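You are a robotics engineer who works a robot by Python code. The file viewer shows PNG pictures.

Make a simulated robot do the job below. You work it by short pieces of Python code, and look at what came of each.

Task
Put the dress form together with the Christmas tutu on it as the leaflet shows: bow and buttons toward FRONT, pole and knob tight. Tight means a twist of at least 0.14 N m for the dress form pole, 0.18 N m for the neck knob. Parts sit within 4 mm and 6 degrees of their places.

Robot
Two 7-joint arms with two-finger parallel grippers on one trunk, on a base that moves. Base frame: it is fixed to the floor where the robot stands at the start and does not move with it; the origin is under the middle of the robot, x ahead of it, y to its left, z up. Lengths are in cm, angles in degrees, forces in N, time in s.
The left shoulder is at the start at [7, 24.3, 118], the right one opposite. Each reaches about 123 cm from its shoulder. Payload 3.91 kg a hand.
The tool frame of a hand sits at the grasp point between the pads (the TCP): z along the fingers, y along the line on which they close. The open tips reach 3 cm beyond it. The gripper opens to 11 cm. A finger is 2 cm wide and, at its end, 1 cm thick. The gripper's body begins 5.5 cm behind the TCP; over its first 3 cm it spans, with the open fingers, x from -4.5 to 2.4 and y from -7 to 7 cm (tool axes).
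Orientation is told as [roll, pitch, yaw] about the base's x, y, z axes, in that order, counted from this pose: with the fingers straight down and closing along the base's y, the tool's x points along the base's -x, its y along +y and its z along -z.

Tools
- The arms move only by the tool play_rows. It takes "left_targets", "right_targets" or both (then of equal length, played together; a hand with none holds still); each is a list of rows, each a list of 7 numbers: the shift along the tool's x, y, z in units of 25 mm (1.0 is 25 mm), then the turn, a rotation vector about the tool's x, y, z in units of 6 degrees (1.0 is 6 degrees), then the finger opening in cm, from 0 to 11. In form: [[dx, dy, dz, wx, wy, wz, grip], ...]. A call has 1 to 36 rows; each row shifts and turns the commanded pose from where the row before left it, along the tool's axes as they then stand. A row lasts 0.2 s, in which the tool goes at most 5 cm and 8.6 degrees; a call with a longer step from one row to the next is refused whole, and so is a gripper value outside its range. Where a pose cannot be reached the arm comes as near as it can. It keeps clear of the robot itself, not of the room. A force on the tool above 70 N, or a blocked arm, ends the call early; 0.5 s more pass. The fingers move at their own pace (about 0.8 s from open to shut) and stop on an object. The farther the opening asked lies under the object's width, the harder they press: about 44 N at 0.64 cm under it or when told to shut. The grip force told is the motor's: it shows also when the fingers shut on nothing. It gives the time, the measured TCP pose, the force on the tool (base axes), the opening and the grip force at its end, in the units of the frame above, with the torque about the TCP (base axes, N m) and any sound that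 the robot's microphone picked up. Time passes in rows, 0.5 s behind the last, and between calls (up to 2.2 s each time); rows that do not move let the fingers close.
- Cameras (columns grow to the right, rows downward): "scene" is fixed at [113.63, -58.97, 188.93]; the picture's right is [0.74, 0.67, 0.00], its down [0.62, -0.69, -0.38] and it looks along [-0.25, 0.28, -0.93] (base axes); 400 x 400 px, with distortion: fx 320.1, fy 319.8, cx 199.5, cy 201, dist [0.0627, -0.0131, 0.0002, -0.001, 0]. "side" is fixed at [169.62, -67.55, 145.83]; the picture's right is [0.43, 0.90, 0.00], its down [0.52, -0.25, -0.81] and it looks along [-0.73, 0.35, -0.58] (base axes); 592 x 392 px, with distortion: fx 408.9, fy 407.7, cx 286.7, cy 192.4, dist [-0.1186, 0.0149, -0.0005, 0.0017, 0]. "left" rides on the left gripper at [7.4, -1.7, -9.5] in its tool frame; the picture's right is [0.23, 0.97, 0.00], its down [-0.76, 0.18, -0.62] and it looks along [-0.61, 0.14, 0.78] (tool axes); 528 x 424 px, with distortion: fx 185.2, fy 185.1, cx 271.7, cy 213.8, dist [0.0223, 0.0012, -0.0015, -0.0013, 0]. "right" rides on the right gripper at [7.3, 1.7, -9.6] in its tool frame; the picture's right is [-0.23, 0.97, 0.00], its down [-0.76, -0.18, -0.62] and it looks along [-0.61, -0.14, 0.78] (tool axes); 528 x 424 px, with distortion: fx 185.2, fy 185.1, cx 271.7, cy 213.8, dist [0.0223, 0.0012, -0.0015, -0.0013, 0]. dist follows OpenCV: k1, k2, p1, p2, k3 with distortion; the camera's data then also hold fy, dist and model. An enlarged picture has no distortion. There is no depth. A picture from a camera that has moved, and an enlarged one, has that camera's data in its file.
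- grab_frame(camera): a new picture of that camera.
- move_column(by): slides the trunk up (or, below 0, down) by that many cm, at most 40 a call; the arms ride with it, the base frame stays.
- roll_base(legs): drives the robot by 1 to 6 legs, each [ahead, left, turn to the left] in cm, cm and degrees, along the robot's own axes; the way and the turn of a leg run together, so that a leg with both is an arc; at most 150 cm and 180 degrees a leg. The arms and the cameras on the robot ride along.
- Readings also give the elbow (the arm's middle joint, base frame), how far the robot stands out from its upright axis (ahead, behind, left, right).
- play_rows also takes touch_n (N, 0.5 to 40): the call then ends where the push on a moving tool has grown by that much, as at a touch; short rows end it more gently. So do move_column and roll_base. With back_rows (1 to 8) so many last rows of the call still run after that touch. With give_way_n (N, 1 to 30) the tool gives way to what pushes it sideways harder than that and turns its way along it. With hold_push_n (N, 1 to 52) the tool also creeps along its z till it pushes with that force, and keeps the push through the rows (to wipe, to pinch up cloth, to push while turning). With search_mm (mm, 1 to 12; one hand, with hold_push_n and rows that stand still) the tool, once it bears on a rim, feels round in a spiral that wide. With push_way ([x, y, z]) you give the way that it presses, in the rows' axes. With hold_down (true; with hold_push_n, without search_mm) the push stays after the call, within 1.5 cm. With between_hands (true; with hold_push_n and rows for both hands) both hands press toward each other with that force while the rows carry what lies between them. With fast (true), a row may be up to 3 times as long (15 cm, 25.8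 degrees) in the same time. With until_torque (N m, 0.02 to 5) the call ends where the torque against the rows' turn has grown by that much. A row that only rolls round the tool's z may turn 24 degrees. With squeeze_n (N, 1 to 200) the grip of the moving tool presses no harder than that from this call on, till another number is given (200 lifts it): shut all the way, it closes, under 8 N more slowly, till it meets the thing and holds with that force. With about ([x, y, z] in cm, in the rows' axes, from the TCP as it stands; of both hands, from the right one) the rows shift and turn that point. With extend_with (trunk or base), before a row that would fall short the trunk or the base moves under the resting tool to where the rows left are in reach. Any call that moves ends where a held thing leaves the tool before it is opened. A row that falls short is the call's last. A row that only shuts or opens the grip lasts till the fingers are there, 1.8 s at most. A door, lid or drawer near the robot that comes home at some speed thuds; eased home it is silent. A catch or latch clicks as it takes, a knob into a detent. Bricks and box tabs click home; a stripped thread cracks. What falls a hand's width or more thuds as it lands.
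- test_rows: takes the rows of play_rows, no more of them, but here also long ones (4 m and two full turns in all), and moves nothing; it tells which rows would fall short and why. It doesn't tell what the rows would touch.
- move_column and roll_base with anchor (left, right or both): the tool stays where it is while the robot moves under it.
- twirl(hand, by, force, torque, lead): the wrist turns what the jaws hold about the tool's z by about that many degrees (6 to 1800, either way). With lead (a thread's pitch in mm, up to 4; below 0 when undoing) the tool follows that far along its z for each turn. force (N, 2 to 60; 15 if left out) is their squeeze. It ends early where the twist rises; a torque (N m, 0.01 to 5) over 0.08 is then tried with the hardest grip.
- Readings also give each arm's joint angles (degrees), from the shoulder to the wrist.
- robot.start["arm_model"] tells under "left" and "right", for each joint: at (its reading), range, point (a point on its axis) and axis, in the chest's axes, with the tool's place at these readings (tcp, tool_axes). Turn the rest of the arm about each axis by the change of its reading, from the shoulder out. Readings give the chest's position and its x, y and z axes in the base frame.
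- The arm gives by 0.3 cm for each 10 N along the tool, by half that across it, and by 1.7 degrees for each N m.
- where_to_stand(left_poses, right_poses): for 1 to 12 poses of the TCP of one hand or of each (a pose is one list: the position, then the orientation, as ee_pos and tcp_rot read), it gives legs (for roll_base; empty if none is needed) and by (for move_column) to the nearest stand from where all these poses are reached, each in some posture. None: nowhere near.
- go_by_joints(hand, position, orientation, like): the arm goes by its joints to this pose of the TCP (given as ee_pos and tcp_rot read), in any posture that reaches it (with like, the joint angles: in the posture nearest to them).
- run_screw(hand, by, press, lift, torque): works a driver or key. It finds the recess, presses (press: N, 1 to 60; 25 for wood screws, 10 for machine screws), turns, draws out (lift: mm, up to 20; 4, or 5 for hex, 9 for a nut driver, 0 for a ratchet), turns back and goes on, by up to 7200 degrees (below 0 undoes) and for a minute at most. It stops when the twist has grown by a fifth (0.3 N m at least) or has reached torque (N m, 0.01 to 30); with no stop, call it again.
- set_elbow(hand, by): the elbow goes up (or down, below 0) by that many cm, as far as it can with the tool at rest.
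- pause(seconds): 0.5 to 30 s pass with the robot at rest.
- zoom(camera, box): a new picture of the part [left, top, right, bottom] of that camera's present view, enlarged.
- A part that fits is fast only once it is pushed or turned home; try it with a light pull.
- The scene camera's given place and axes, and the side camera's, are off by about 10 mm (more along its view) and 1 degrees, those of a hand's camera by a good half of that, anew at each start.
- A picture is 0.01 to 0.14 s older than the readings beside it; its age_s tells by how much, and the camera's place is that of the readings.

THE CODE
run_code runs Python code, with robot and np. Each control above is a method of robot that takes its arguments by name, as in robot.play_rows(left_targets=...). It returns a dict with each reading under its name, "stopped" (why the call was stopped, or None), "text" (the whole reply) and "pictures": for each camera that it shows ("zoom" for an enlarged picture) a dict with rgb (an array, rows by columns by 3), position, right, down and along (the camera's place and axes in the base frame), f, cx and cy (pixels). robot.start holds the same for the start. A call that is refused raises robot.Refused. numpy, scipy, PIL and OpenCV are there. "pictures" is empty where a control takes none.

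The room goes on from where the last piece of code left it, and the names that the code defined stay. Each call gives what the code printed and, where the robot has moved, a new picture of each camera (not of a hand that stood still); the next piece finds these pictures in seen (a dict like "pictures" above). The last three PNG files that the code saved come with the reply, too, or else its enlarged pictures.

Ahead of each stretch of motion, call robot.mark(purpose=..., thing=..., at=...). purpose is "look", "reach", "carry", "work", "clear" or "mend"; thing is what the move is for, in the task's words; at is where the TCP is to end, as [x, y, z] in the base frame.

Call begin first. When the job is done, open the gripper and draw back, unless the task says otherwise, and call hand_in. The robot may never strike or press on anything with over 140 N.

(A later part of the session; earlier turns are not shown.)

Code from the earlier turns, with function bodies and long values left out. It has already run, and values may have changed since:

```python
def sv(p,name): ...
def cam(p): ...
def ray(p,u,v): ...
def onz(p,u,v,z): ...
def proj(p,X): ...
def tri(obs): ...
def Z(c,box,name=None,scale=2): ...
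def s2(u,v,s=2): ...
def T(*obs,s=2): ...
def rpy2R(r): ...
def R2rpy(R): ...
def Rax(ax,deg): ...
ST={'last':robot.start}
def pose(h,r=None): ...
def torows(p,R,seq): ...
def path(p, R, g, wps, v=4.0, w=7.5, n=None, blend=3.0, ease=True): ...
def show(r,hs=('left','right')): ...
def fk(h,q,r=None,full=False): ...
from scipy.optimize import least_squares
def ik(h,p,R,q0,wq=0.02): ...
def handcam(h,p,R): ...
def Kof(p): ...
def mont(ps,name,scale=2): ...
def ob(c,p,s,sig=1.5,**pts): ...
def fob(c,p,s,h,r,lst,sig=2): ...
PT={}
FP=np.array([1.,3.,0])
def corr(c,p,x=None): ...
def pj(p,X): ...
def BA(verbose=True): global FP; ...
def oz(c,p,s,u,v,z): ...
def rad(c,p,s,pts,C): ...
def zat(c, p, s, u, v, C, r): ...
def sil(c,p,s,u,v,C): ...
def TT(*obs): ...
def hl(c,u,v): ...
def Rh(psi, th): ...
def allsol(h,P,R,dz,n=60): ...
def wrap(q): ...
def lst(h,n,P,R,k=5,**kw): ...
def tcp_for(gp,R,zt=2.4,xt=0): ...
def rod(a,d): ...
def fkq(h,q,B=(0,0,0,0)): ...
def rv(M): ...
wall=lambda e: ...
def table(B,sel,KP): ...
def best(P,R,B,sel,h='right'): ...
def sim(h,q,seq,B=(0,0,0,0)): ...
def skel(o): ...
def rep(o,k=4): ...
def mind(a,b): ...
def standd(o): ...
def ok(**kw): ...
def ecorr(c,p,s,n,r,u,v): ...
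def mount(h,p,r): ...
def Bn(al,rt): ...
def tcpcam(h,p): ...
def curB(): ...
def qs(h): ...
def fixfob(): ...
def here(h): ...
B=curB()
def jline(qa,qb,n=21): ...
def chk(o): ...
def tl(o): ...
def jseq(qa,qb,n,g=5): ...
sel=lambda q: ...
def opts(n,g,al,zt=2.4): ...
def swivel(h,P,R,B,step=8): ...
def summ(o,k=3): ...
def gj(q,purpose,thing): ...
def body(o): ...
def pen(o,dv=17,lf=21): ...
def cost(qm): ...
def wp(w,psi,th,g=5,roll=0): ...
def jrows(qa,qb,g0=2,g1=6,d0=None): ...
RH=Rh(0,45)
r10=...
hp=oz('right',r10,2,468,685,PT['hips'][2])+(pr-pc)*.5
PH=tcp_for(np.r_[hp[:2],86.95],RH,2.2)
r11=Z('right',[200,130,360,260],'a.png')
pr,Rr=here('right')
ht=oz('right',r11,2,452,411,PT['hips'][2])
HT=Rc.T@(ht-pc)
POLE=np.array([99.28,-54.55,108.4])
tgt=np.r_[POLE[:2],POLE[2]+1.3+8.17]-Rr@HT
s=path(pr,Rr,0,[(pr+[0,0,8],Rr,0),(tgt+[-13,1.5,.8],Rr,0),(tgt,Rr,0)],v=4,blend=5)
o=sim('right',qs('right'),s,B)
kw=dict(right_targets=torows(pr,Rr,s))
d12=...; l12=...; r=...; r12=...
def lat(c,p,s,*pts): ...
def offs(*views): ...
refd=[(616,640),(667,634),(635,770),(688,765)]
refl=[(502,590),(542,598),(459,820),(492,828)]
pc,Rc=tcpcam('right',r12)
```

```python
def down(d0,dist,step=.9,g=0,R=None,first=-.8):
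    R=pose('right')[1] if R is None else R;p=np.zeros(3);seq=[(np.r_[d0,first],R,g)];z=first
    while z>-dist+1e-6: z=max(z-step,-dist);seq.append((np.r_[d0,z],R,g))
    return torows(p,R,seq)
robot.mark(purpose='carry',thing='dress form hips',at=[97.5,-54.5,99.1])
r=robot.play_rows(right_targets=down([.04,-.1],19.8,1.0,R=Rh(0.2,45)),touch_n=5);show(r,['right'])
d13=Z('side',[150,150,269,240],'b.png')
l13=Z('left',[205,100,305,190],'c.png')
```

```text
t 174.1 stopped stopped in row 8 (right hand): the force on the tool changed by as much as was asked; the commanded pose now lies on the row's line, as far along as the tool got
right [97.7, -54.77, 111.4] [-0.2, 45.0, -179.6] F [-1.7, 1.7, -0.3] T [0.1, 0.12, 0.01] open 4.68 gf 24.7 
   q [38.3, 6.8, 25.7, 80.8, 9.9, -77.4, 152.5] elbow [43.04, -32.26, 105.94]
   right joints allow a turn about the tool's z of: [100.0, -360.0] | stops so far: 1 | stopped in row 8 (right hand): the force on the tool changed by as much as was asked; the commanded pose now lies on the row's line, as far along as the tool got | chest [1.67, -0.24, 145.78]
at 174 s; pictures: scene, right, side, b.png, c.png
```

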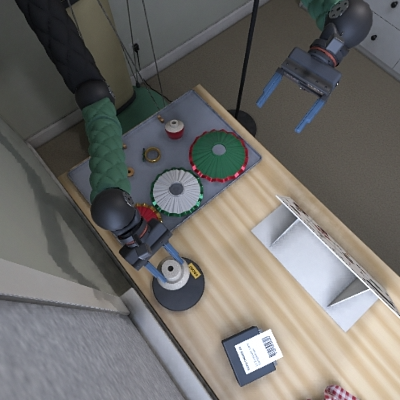

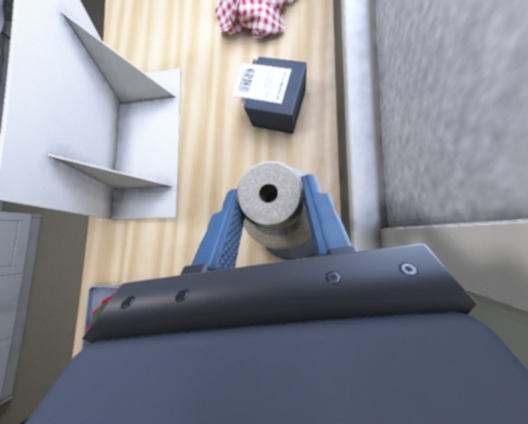

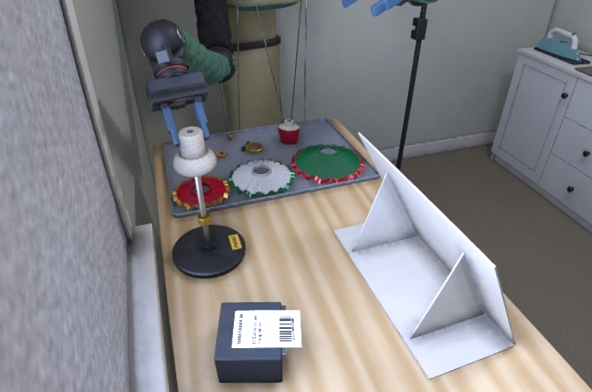

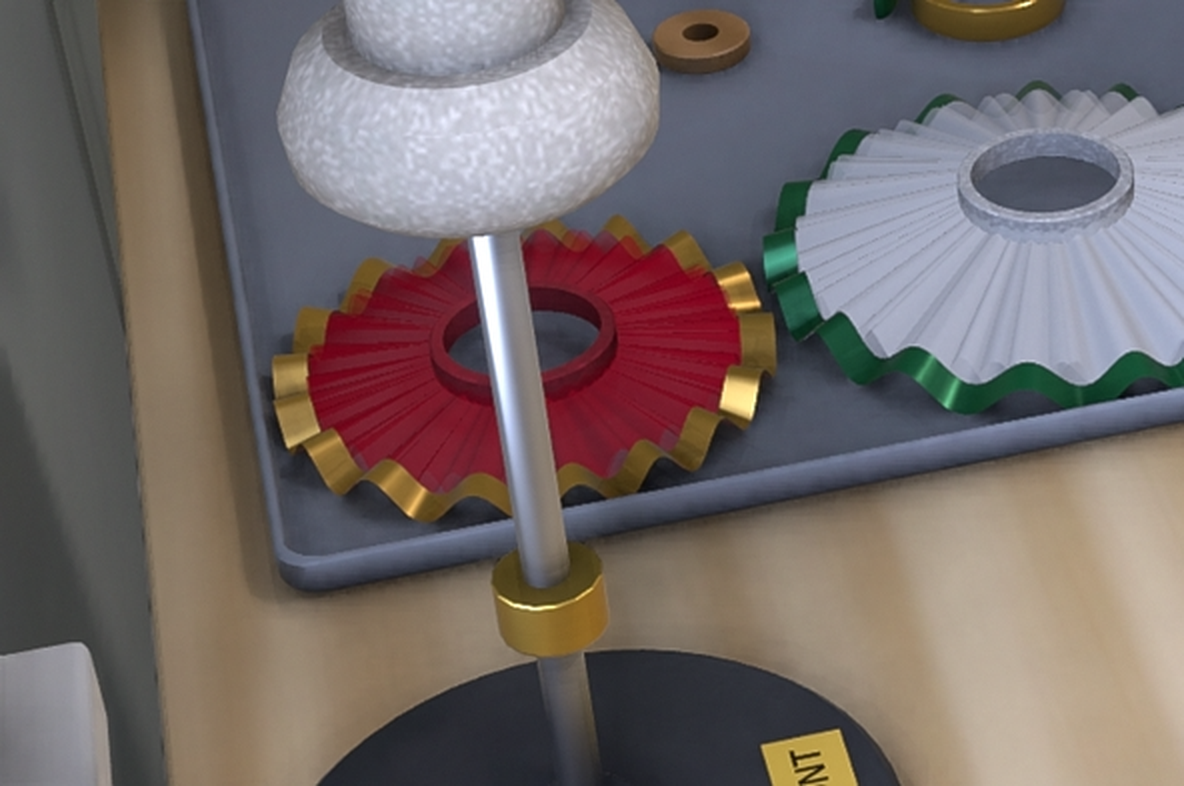

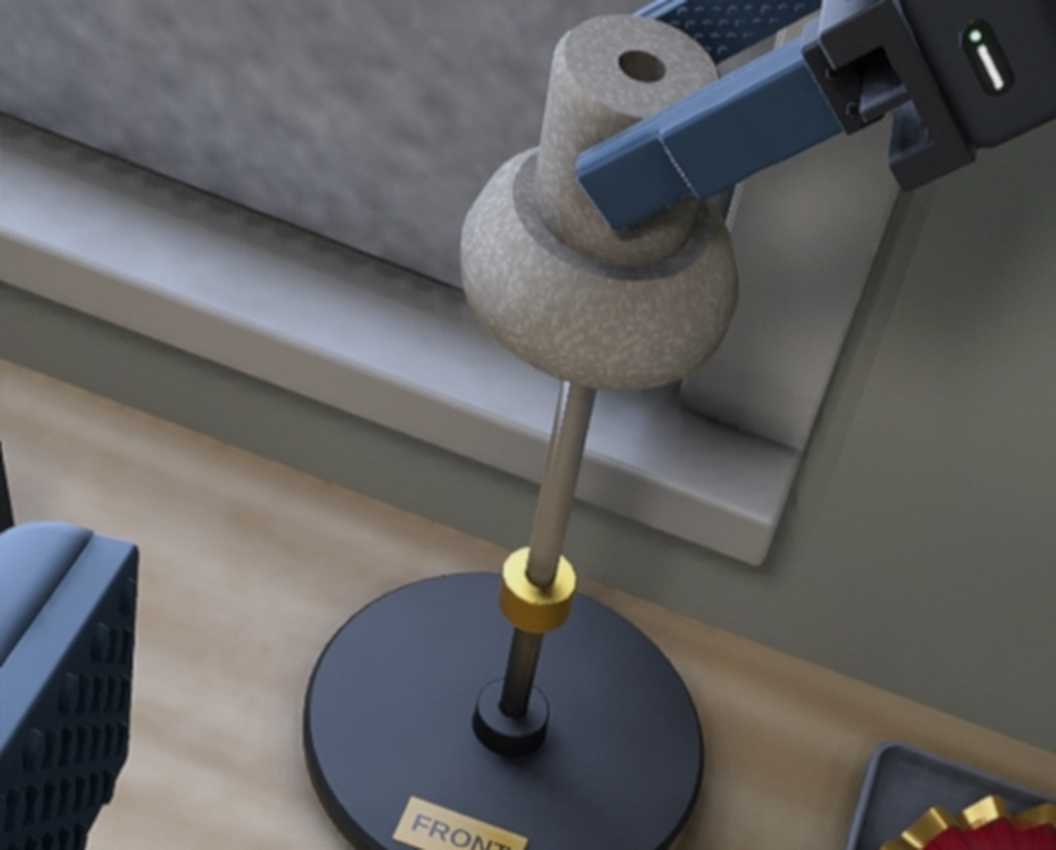

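```python
robot.mark(purpose='carry',thing='dress form hips',at=[97.6,-54.6,99.1])
r=robot.play_rows(right_targets=down([-.12,.12],13.2,1.0,R=Rh(0.2,45.1)@Rax([0,0,1],0)),touch_n=7,give_way_n=3);show(r,['right'])
d13=Z('side',[150,150,269,240],'b.png')
l13=Z('left',[205,100,305,190],'c.png')
```

```text
t 179.9 stopped stopped in row 14 (right hand): the force on the tool changed by as much as was asked; the commanded pose now lies on the row's line, as far along as the tool got
right [97.72, -54.68, 98.99] [0.0, 45.2, -179.5] F [-0.3, 1.0, 2.3] T [-0.03, -0.04, 0.02] open 4.68 gf 24.3 
   q [34.3, 5.3, 28.1, 73.3, 11.2, -66.0, 148.1] elbow [40.25, -30.92, 103.43]
   right joints allow a turn about the tool's z of: [100.0, -360.0] | stops so far: 1 | stopped in row 14 (right hand): the force on the tool changed by as much as was asked; the commanded pose now lies on the row's line, as far along as the tool got | chest [1.66, -0.25, 145.77]
at 180 s; pictures: scene, right, side, b.png, c.png
```

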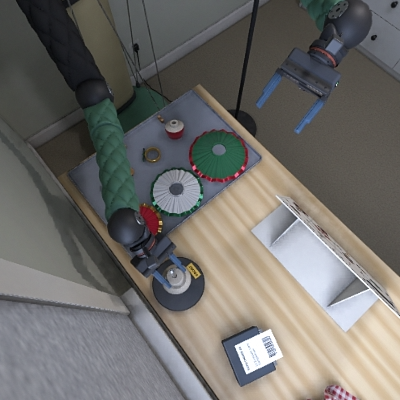

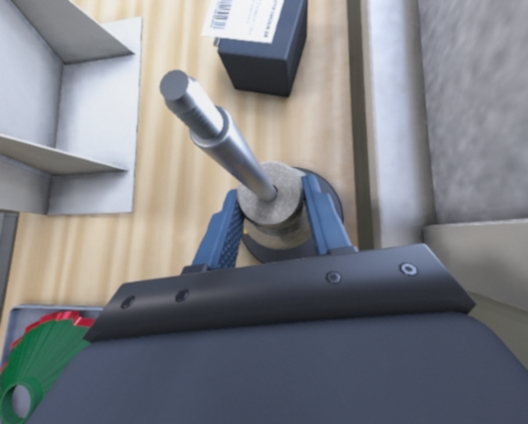

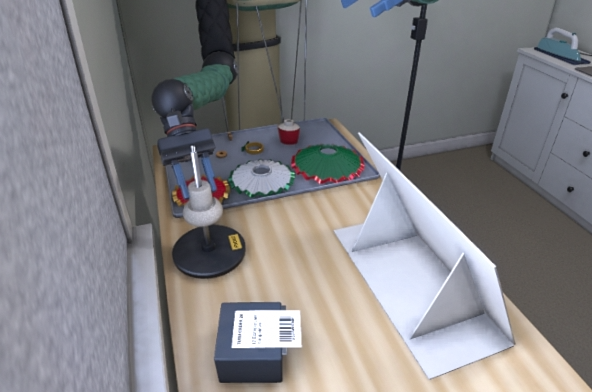

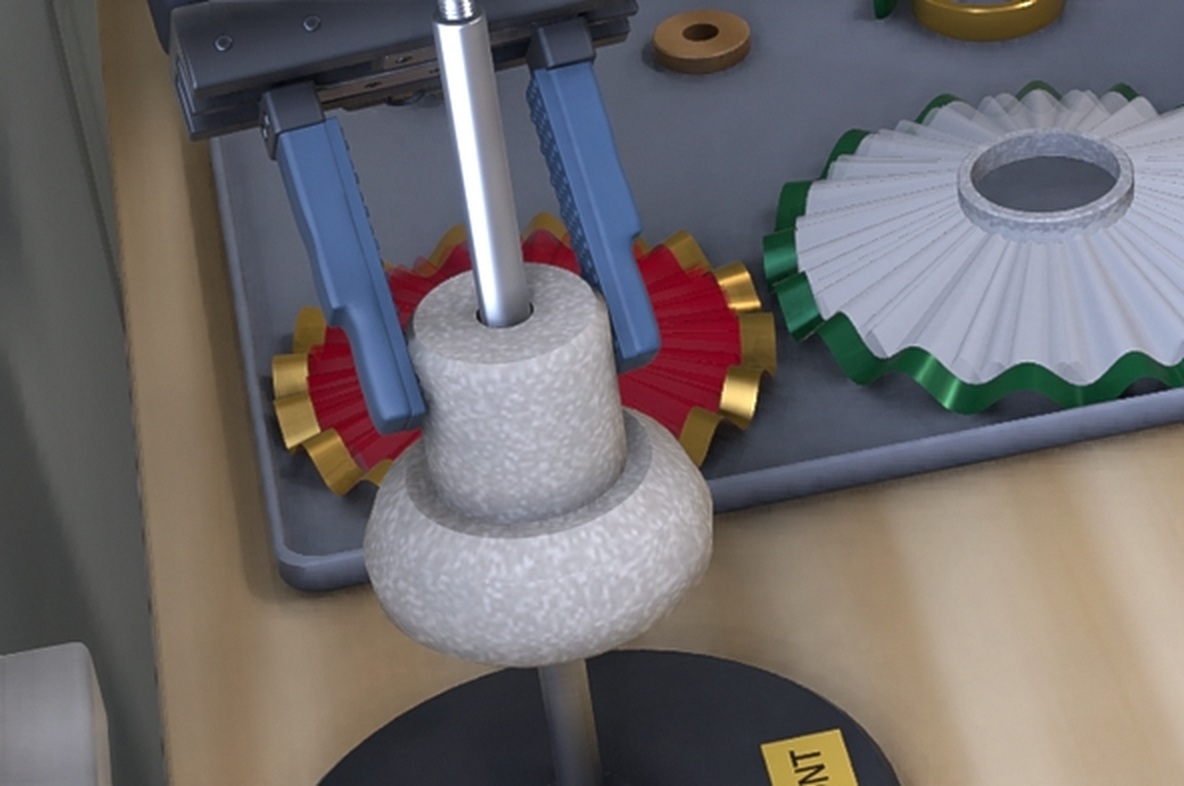

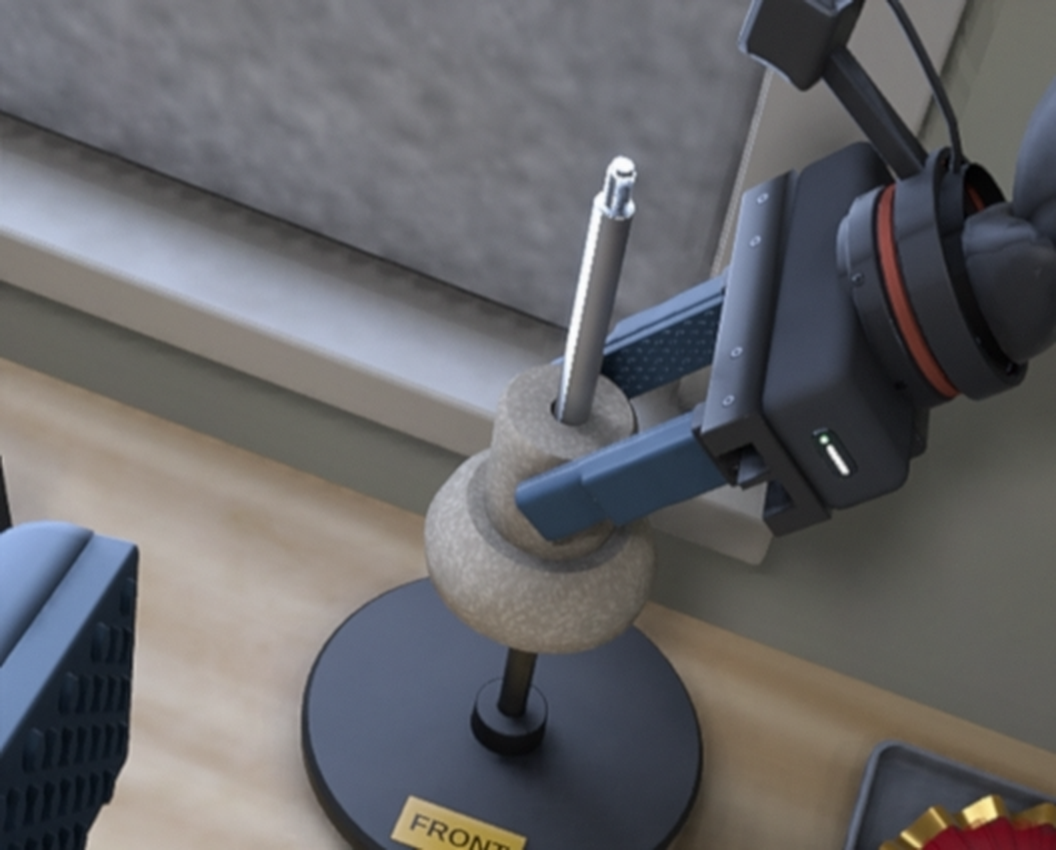

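```python
HIPTOP=(tcpcam('right',robot.grab_frame(camera='right')['pictures']['right'])[0]+pose('right')[1]@HT);print(HIPTOP)
def ringtcp(C,R,depth=.78):
    # the pads' lowest corner goes under the ring's axis line, depth below its top
    return np.array(C)-[0,0,depth]-R@[-1,0,3]
pr,Rr=here('right')
for a in(20,30):
    RG=Rh(a,45);PG=ringtcp(PT['green'],RG)
    s=path(pr,Rr,7,[(pr+[-8,0,1.5],Rr,7.5),([80,-28,97],Rh(a*.7,45),8),(PG+[0,0,4],RG,8)],v=4,blend=4);o=sim('right',qs('right'),s,B);summ(o,4);print(body(o),robot.test_rows(right_targets=torows(pr,Rr,s))['text'])
```

```text
[ 99.43891584 -54.61884824  99.23144761]
   0 [34, 5, 28, 74, 12, -66, 148] [40.0, -31.0, 103.0] err 0.0
   4 [23, 0, 27, 93, 13, -74, 148] [32.0, -26.0, 97.0] err 0.0
   8 [15, -9, 21, 103, 11, -75, 147] [25.0, -17.0, 95.0] err 0.0
   12 [8, -17, 12, 106, 6, -71, 146] [18.0, -9.0, 95.0] err 0.0
   15 [4, -20, 8, 105, 3, -67, 145] [15.0, -6.0, 95.0] err 0.0
   wall 13.2 zmin over table 98.8 left 39 maxerr 0.0
-16.803169858048236 every row is in reach
   0 [34, 5, 28, 74, 12, -66, 148] [40.0, -31.0, 103.0] err 0.0
   4 [23, 0, 27, 92, 14, -75, 146] [32.0, -26.0, 97.0] err 0.0
   8 [15, -7, 20, 102, 16, -78, 143] [25.0, -19.0, 95.0] err 0.0
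   12 [8, -13, 12, 105, 14, -75, 140] [19.0, -12.0, 94.0] err 0.0
   15 [6, -16, 7, 104, 12, -72, 138] [16.0, -9.0, 94.0] err 0.0
   wall 13.2 zmin over table 98.8 left 40 maxerr 0.0
-12.580236272118288 every row is in reach
at 180 s; pictures: scene, side
```

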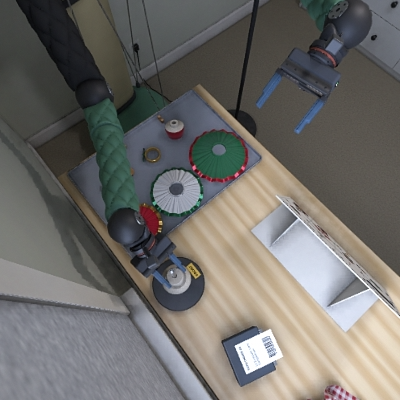

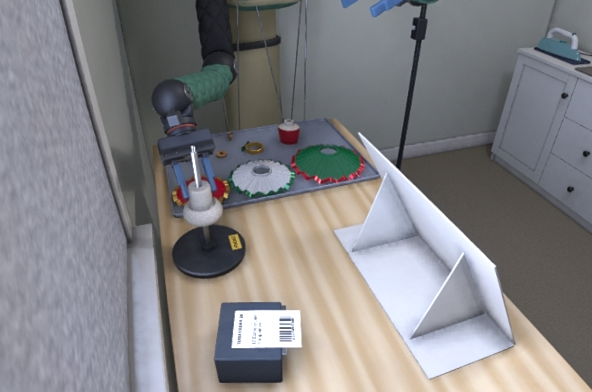

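```python
RG=Rh(45,45);PG=ringtcp(PT['green'],RG)
s=path(pr,Rr,7.2,[(pr+[-8,0,1.5],Rr,7.5),([80,-29,97],Rh(30,45),8),(PG+[0,0,4],RG,8)],v=4,blend=4);o=sim('right',qs('right'),s,B);print(o[-1][0].round())
kw=dict(right_targets=[[0,0,0,0,0,0,7.2]]+torows(pr,Rr,s))
if ok(**kw):
    robot.mark(purpose='clear',thing='dress form hips',at=(pr+[-8,0,1.5]).round(1).tolist())
    r=robot.play_rows(right_targets=kw['right_targets'][:1])
    robot.mark(purpose='reach',thing='green tutu tier',at=(PG+[0,0,4]).round(1).tolist())
    r=robot.play_rows(right_targets=kw['right_targets'][1:]);show(r,['right'])
    r14=Z('right',[190,110,370,255],'a.png')
    d14=Z('side',[278,110,377,176],'b.png')
    d14b=Z('side',[150,135,269,235],'c.png')
```

```text
[  8. -11.   7. 101.  23. -79. 128.]
t 184.8 stopped None
right [76.53, -11.69, 91.4] [-0.3, 45.2, -135.4] F [0.5, 0.2, 1.2] T [0.02, -0.01, -0.02] open 7.96 gf 0.0 
   q [7.5, -8.0, 3.9, 101.7, 25.3, -77.9, 131.4] elbow [17.6, -16.83, 93.09]
   right joints allow a turn about the tool's z of: [0.0, -360.0] | stops so far: 1 | chest [1.43, 0.0, 145.87]
at 185 s; pictures: scene, right, side, a.png, b.png, c.png
```

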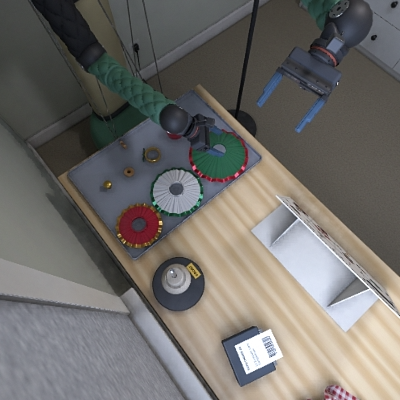

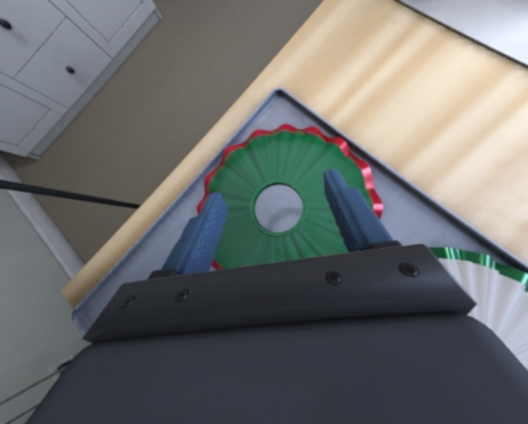

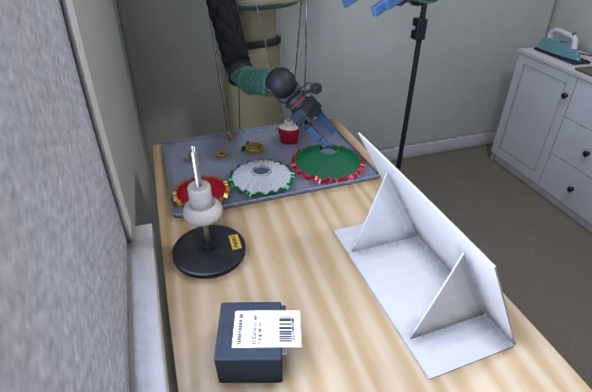

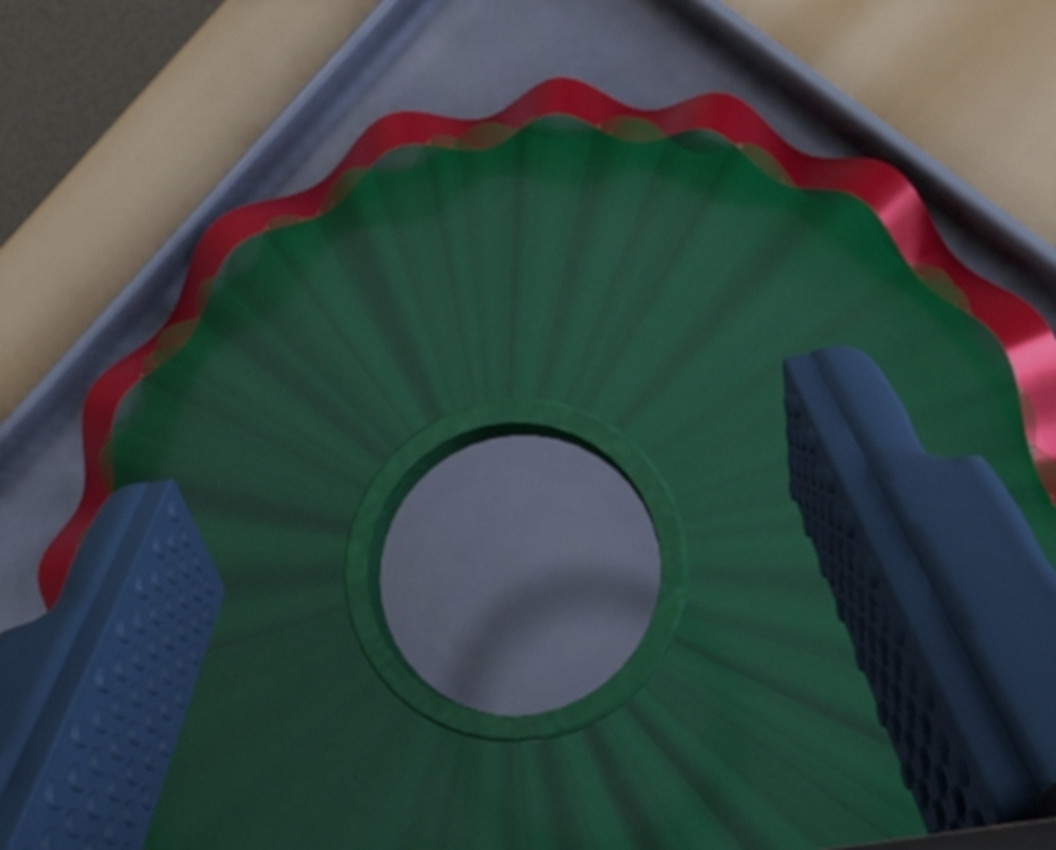

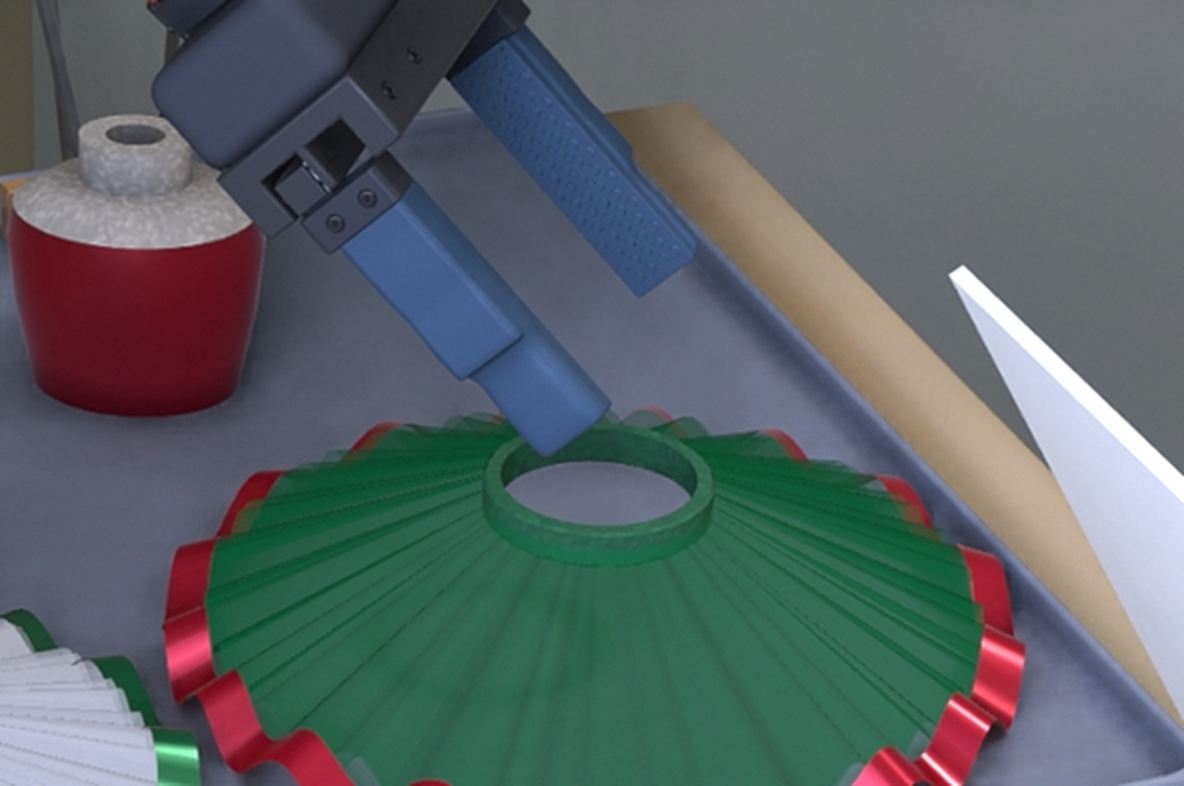

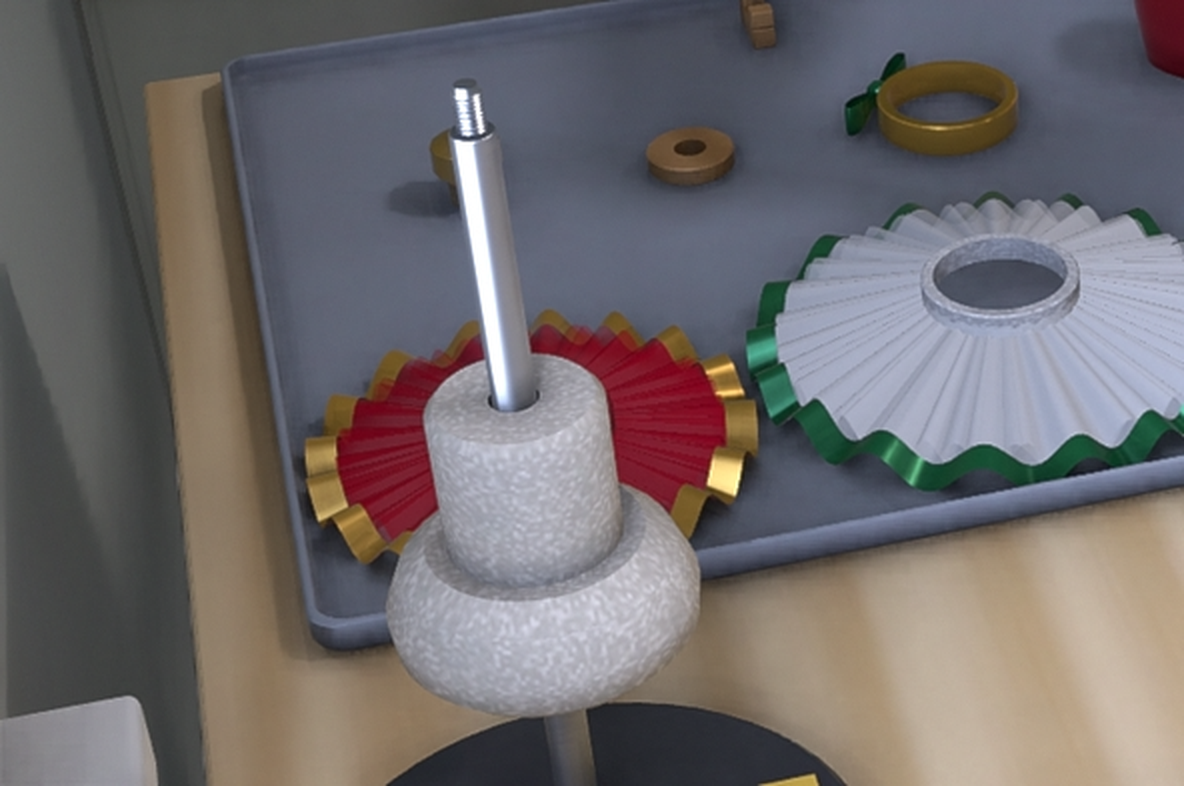

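```python
def circ(c,p,s,bb,C0,r=None,z=None):
    q=corr(c,cam(p));a=np.linspace(0,2*np.pi,180,endpoint=False);U=np.c_[np.cos(a),np.sin(a),0*a]
    def f(x):
        C=np.r_[x[:2],x[2] if z is None else z];rr=r if z is None else x[2]
        uv=(proj(q,C+rr*U)+.5)*s-.5;m=np.r_[uv[:,0].min(),uv[:,1].min(),uv[:,0].max(),uv[:,1].max()]
        return np.array([m[i]-bb[i] for i in range(4) if bb[i] is not None])
    so=least_squares(f,np.r_[C0[:2],C0[2] if z is None else 2.9]);return so.x.round(3),np.abs(so.fun).max().round(1)
print(circ('right',r14,2,(345,399,687,741),PT['green'],r=2.97),circ('right',r14,2,(345,399,687,741),PT['green'],z=PT['green'][2]),PT['green'])
pc,Rc=tcpcam('right',r14);op=ST['last']['right_opening']
cor=pc+Rc@[-FP[0],-(op/2+FP[2]),FP[1]];print(pc,pose('right')[0],cor,(pj(corr('side',cam(d14)),cor)+.5)*2-.5,(pj(corr('side',cam(d14)),PT['green'])+.5)*2-.5)
print(zat('side',d14,2,598,566,PT['green'],2.97),zat('side',d14,2,598,537,PT['green'],2.97))
print('hips top',sil('side',d14b,2,516,397,POLE),'shoulder',zat('side',d14b,2,540,599,POLE,3.08))
```

```text
(array([ 77.485, -10.235,  85.364]), np.float64(0.0)) (array([ 77.484, -10.24 ,   2.966]), np.float64(0.0)) [ 77.47694049 -10.39728637  85.38773709]
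[ 76.55685006 -11.54723005  91.577812  ] [ 76.53 -11.69  91.4 ] [74.68079678 -7.66486139 88.84564404] [641.10346168 290.64460575] [597.17737685 478.74326015]
84.54 85.38
hips top (0.07, 98.96) shoulder 94.53
at 185 s; pictures: none, as the robot has not moved
```

```python
Cg=np.array([77.485,-10.235,85.37]);d=ringtcp(Cg,Rc,.70)-pc;d[2]+=.1;print(d)
s=path(pc,Rc,8,[(pc+d,Rc,7.2)],v=1.6)
robot.mark(purpose='reach',thing='green tutu tier',at=(pc+d).round(1).tolist())
r=robot.play_rows(right_targets=torows(pc,Rc,s)+[[0]*7],squeeze_n=18);show(r,['right'])
r15=Z('right',[190,110,370,255],'a.png')
d15=Z('side',[278,110,377,176],'b.png')
```

```text
[-0.07325982  0.3022864  -3.98341962]
t 187.9 stopped None
right [76.52, -11.27, 87.82] [0.3, 45.6, -135.0] F [3.8, -3.0, 13.3] T [0.15, -0.13, -0.04] open 5.86 gf 16.5 
   q [6.6, -8.3, 4.2, 98.5, 25.8, -73.9, 128.9] elbow [16.84, -16.68, 92.92]
   right joints allow a turn about the tool's z of: [0.0, -360.0] | stops so far: 1 | chest [1.25, -0.03, 145.73]
at 188 s; pictures: scene, right, side, a.png, b.png
```

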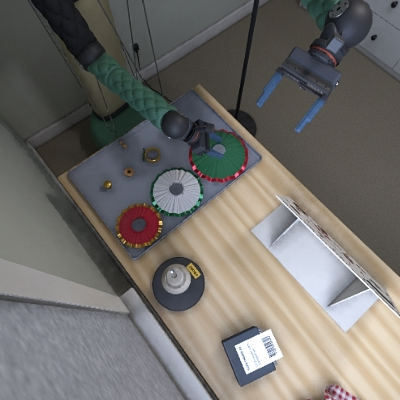

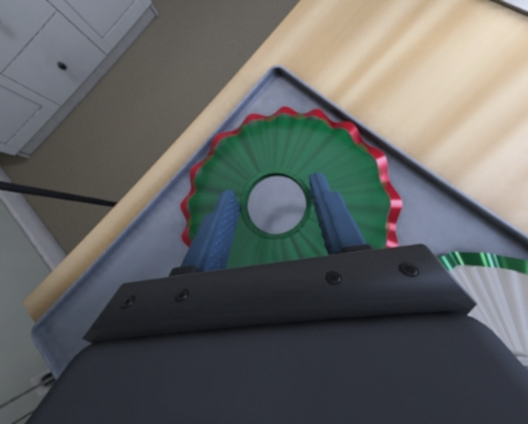

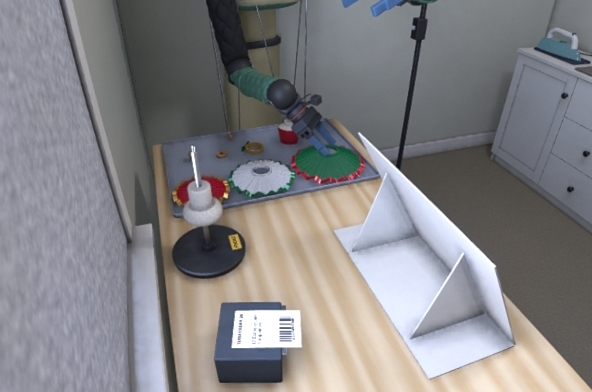

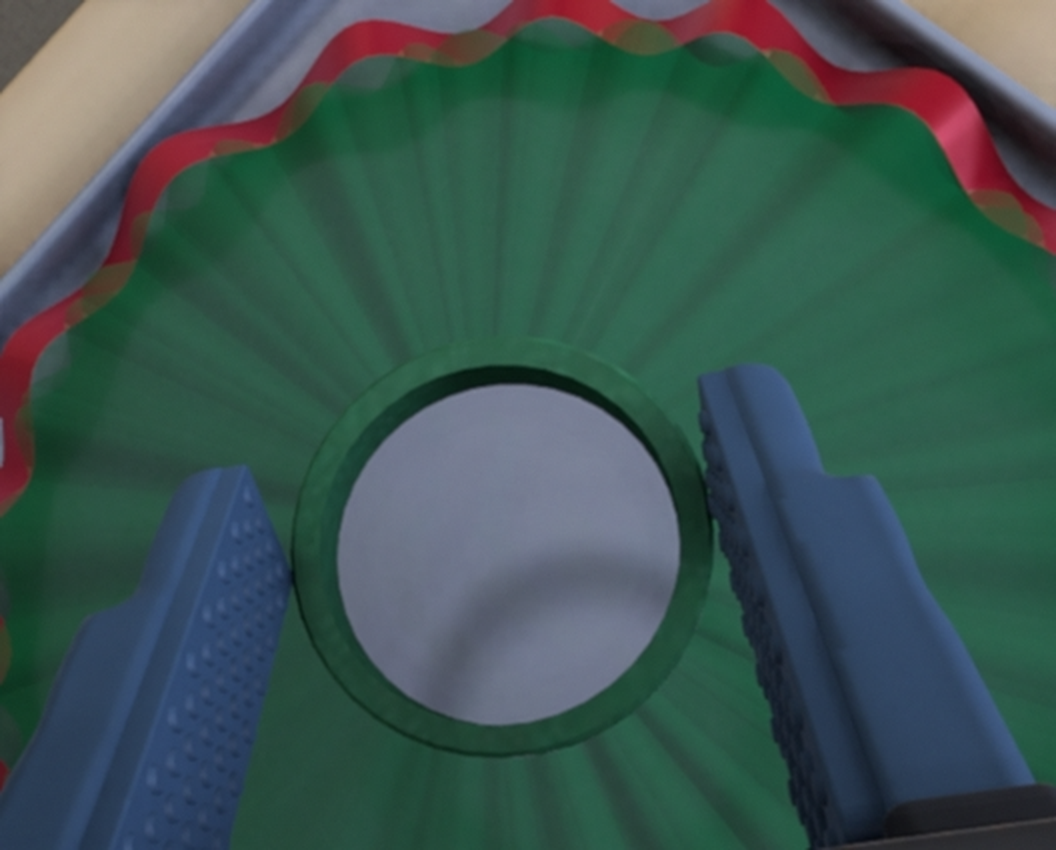

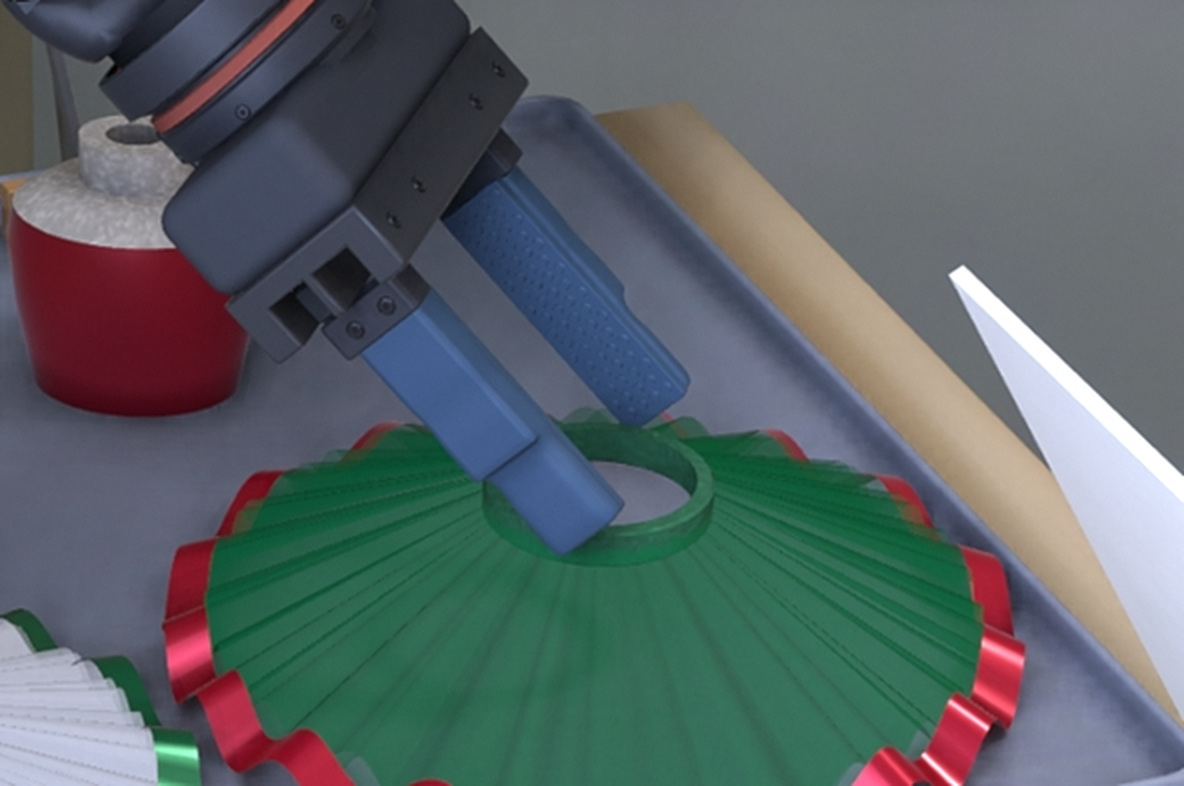

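```python
pr,Rr=here('right');pc,Rc=tcpcam('right',r15)
cg,e=circ('right',r15,2,(293,338,713,757),Cg,r=2.97);GT=Rc.T@(cg-pc);print(cg,e,GT,'depth',cg[2]-(pc+Rc@[-1,0,3])[2])
s=[(pr+[0,0,z],Rr,0) for z in(.4,1.1,2.2,3.5,4.5)]
robot.mark(purpose='carry',thing='green tutu tier',at=(pr+[0,0,4.5]).round(1).tolist())
r=robot.play_rows(right_targets=torows(pr,Rr,s));show(r,['right'])
r16=Z('right',[190,110,370,255],'a.png')
d16=Z('side',[278,110,377,176],'b.png')
```

```text
[ 77.555 -10.243  85.245] 0.0 [-0.94743735 -0.00837652  2.8747814 ] depth 0.12512102088432187
t 189.3 stopped None
right [76.26, -11.21, 91.92] [0.1, 44.9, -135.1] F [0.0, 0.4, 0.5] T [0.0, 0.0, -0.01] open 5.83 gf 15.2 
   q [7.2, -5.4, 0.9, 102.5, 26.2, -76.8, 134.8] elbow [17.41, -19.13, 92.73]
   right joints allow a turn about the tool's z of: [10.0, -360.0] | stops so far: 1 | chest [1.36, 0.12, 145.78]
at 189 s; pictures: scene, right, side, a.png, b.png
```

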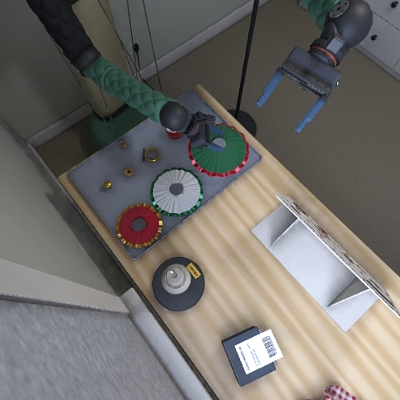

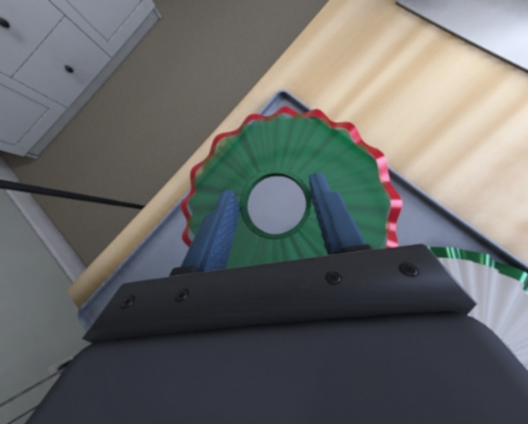

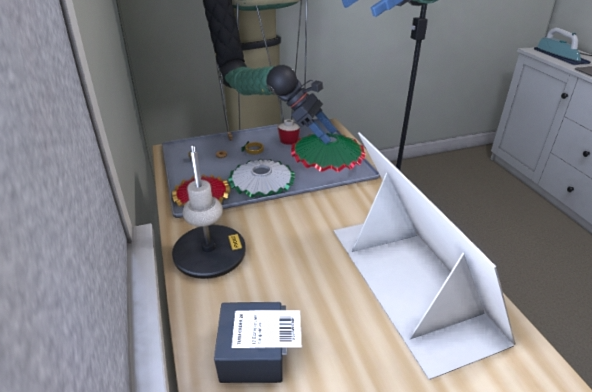

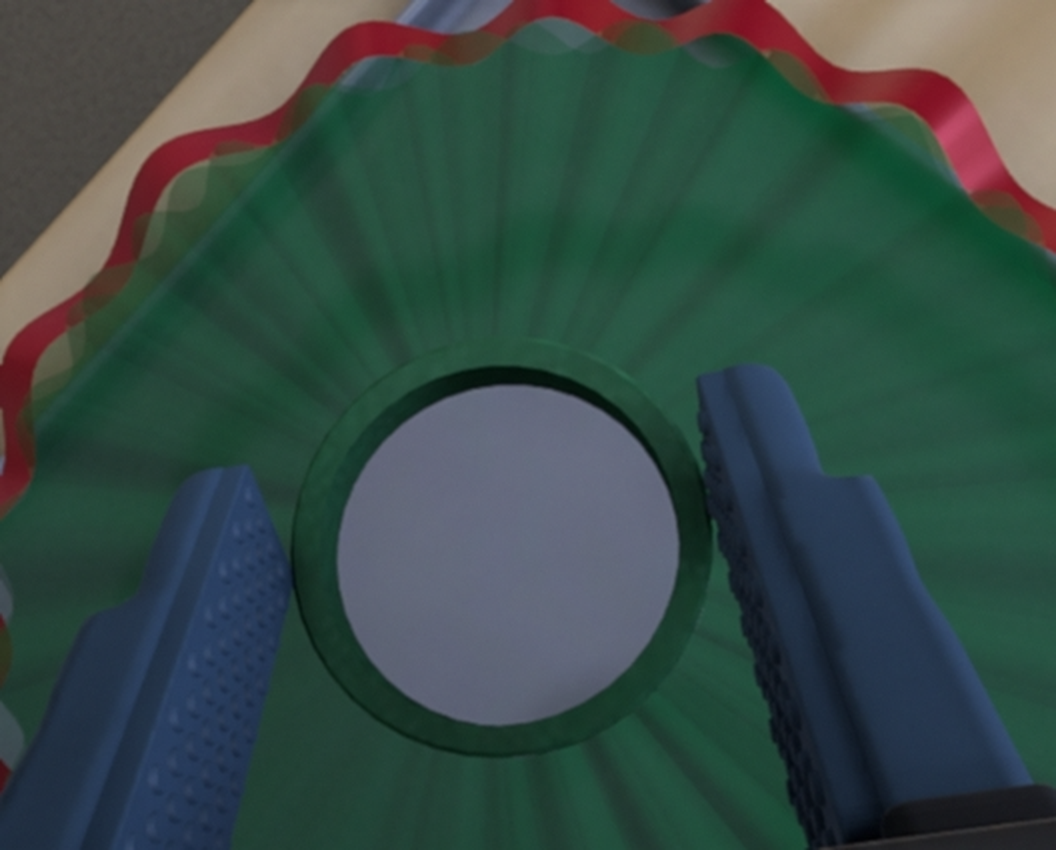

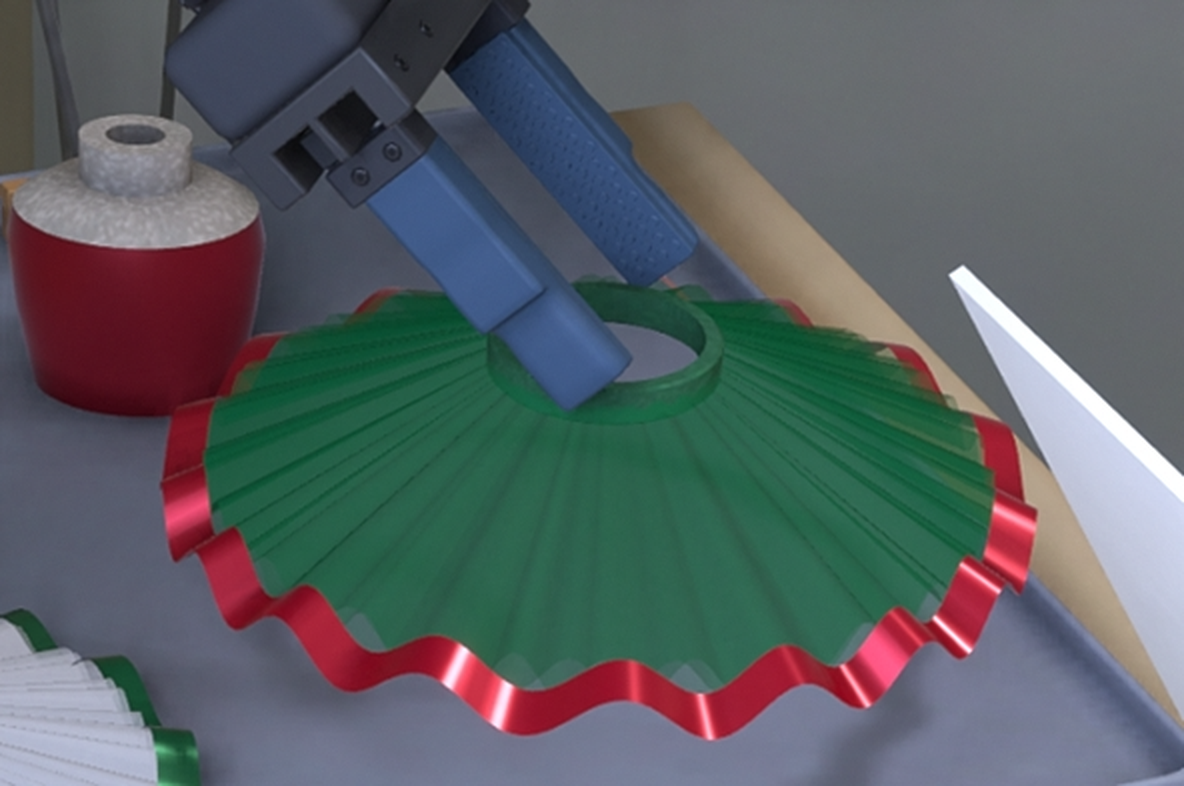

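```python
def carry_ring(GT,Rpick,psi0,hem,rad,via,zend=101.2,psi1=0,v=3.2):
    pr,Rr=here('right');Rp=Rax([0,0,1],psi1-psi0)@Rpick;Rm=Rax([0,0,1],(psi1-psi0)*.6)@Rpick
    c0=pr+Rr@GT;u=c0[:2]-POLE[:2];u/=np.linalg.norm(u);zt=POLE[2]+hem+1.6
    W=[(np.r_[x]-Rm@GT,Rm,0) for x in via]+[(np.r_[POLE[:2]+u*(rad+2.5),zt]-Rp@GT,Rp,0),(np.r_[POLE[:2],zt]-Rp@GT,Rp,0),(np.r_[POLE[:2],zend]-Rp@GT,Rp,0)]
    s=path(pr,Rr,0,W,v=v,w=6,blend=2.0)
    for a,b,_ in s:
        c=a+b@GT;dd=np.linalg.norm(c[:2]-POLE[:2])
        if 1.4<dd<rad+.8 and c[2]-(hem*min(1,dd/rad)+1.2)<POLE[2] :print('near pole!',c.round(1))
    return pr,Rr,s
GRP=Rc.copy()
pr,Rr,s=carry_ring(GT,GRP,45,5.2,11.2,[])
o=sim('right',qs('right'),s,B);summ(o,4);print(len(s),[ (a+b@GT).round().tolist() for a,b,_ in s[::3]])
kw=dict(right_targets=torows(pr,Rr,s))
print(ok(**kw),min(np.linalg.norm((a+b@GT)[:2]-[105.7,-20.7]) for a,b,_ in s))
```

```text
0 [8, -5, 1, 102, 26, -77, 135] [19.0, -19.0, 93.0] err 0.0
   4 [13, -4, 7, 105, 21, -80, 144] [23.0, -21.0, 94.0] err 0.0
   8 [20, -3, 12, 104, 16, -83, 152] [30.0, -23.0, 96.0] err 0.0
   12 [29, 0, 16, 101, 9, -86, 159] [37.0, -25.0, 100.0] err 0.0
   16 [36, 5, 20, 92, 8, -84, 161] [42.0, -30.0, 104.0] err 0.0
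   20 [38, 9, 22, 81, 12, -77, 156] [43.0, -34.0, 106.0] err 0.0
   24 [35, 8, 23, 76, 13, -69, 154] [41.0, -34.0, 104.0] err 0.0
   wall 14.1 zmin over table 98.8 left 29 maxerr 0.0
25 [[77.0, -11.0, 90.0], [81.0, -17.0, 95.0], [84.0, -24.0, 100.0], [88.0, -31.0, 106.0], [91.0, -38.0, 111.0], [95.0, -45.0, 115.0], [99.0, -53.0, 115.0], [99.0, -55.0, 107.0], [99.0, -55.0, 101.0]]
True 20.757165571127864
at 189 s; pictures: scene, side
```

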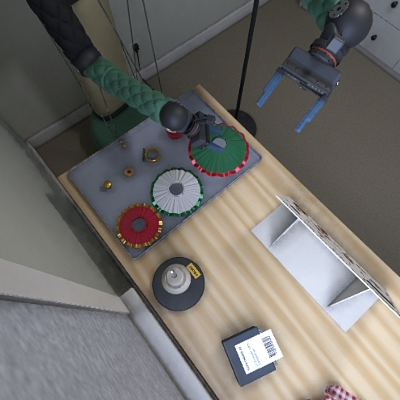

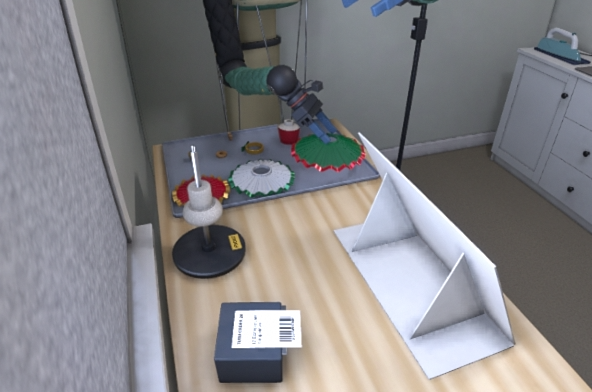

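```python
robot.mark(purpose='carry',thing='green tutu tier',at=s[-1][0].round(1).tolist())
r=robot.play_rows(**kw);show(r,['right'])
r17=Z('right',[190,110,370,255],'a.png')
d17=Z('side',[140,135,269,225],'b.png')
```

```text
t 195.3 stopped None
right [98.36, -54.62, 103.72] [-0.4, 45.7, 179.6] F [-0.3, 0.6, -0.4] T [0.02, -0.02, -0.02] open 5.83 gf 15.3 
   q [37.8, 2.2, 32.5, 76.0, 6.9, -70.1, 145.9] elbow [42.8, -28.46, 105.23]
   right joints allow a turn about the tool's z of: [100.0, -360.0] | stops so far: 1 | chest [1.79, -0.21, 145.75]
at 195 s; pictures: scene, right, side, a.png, b.png
```

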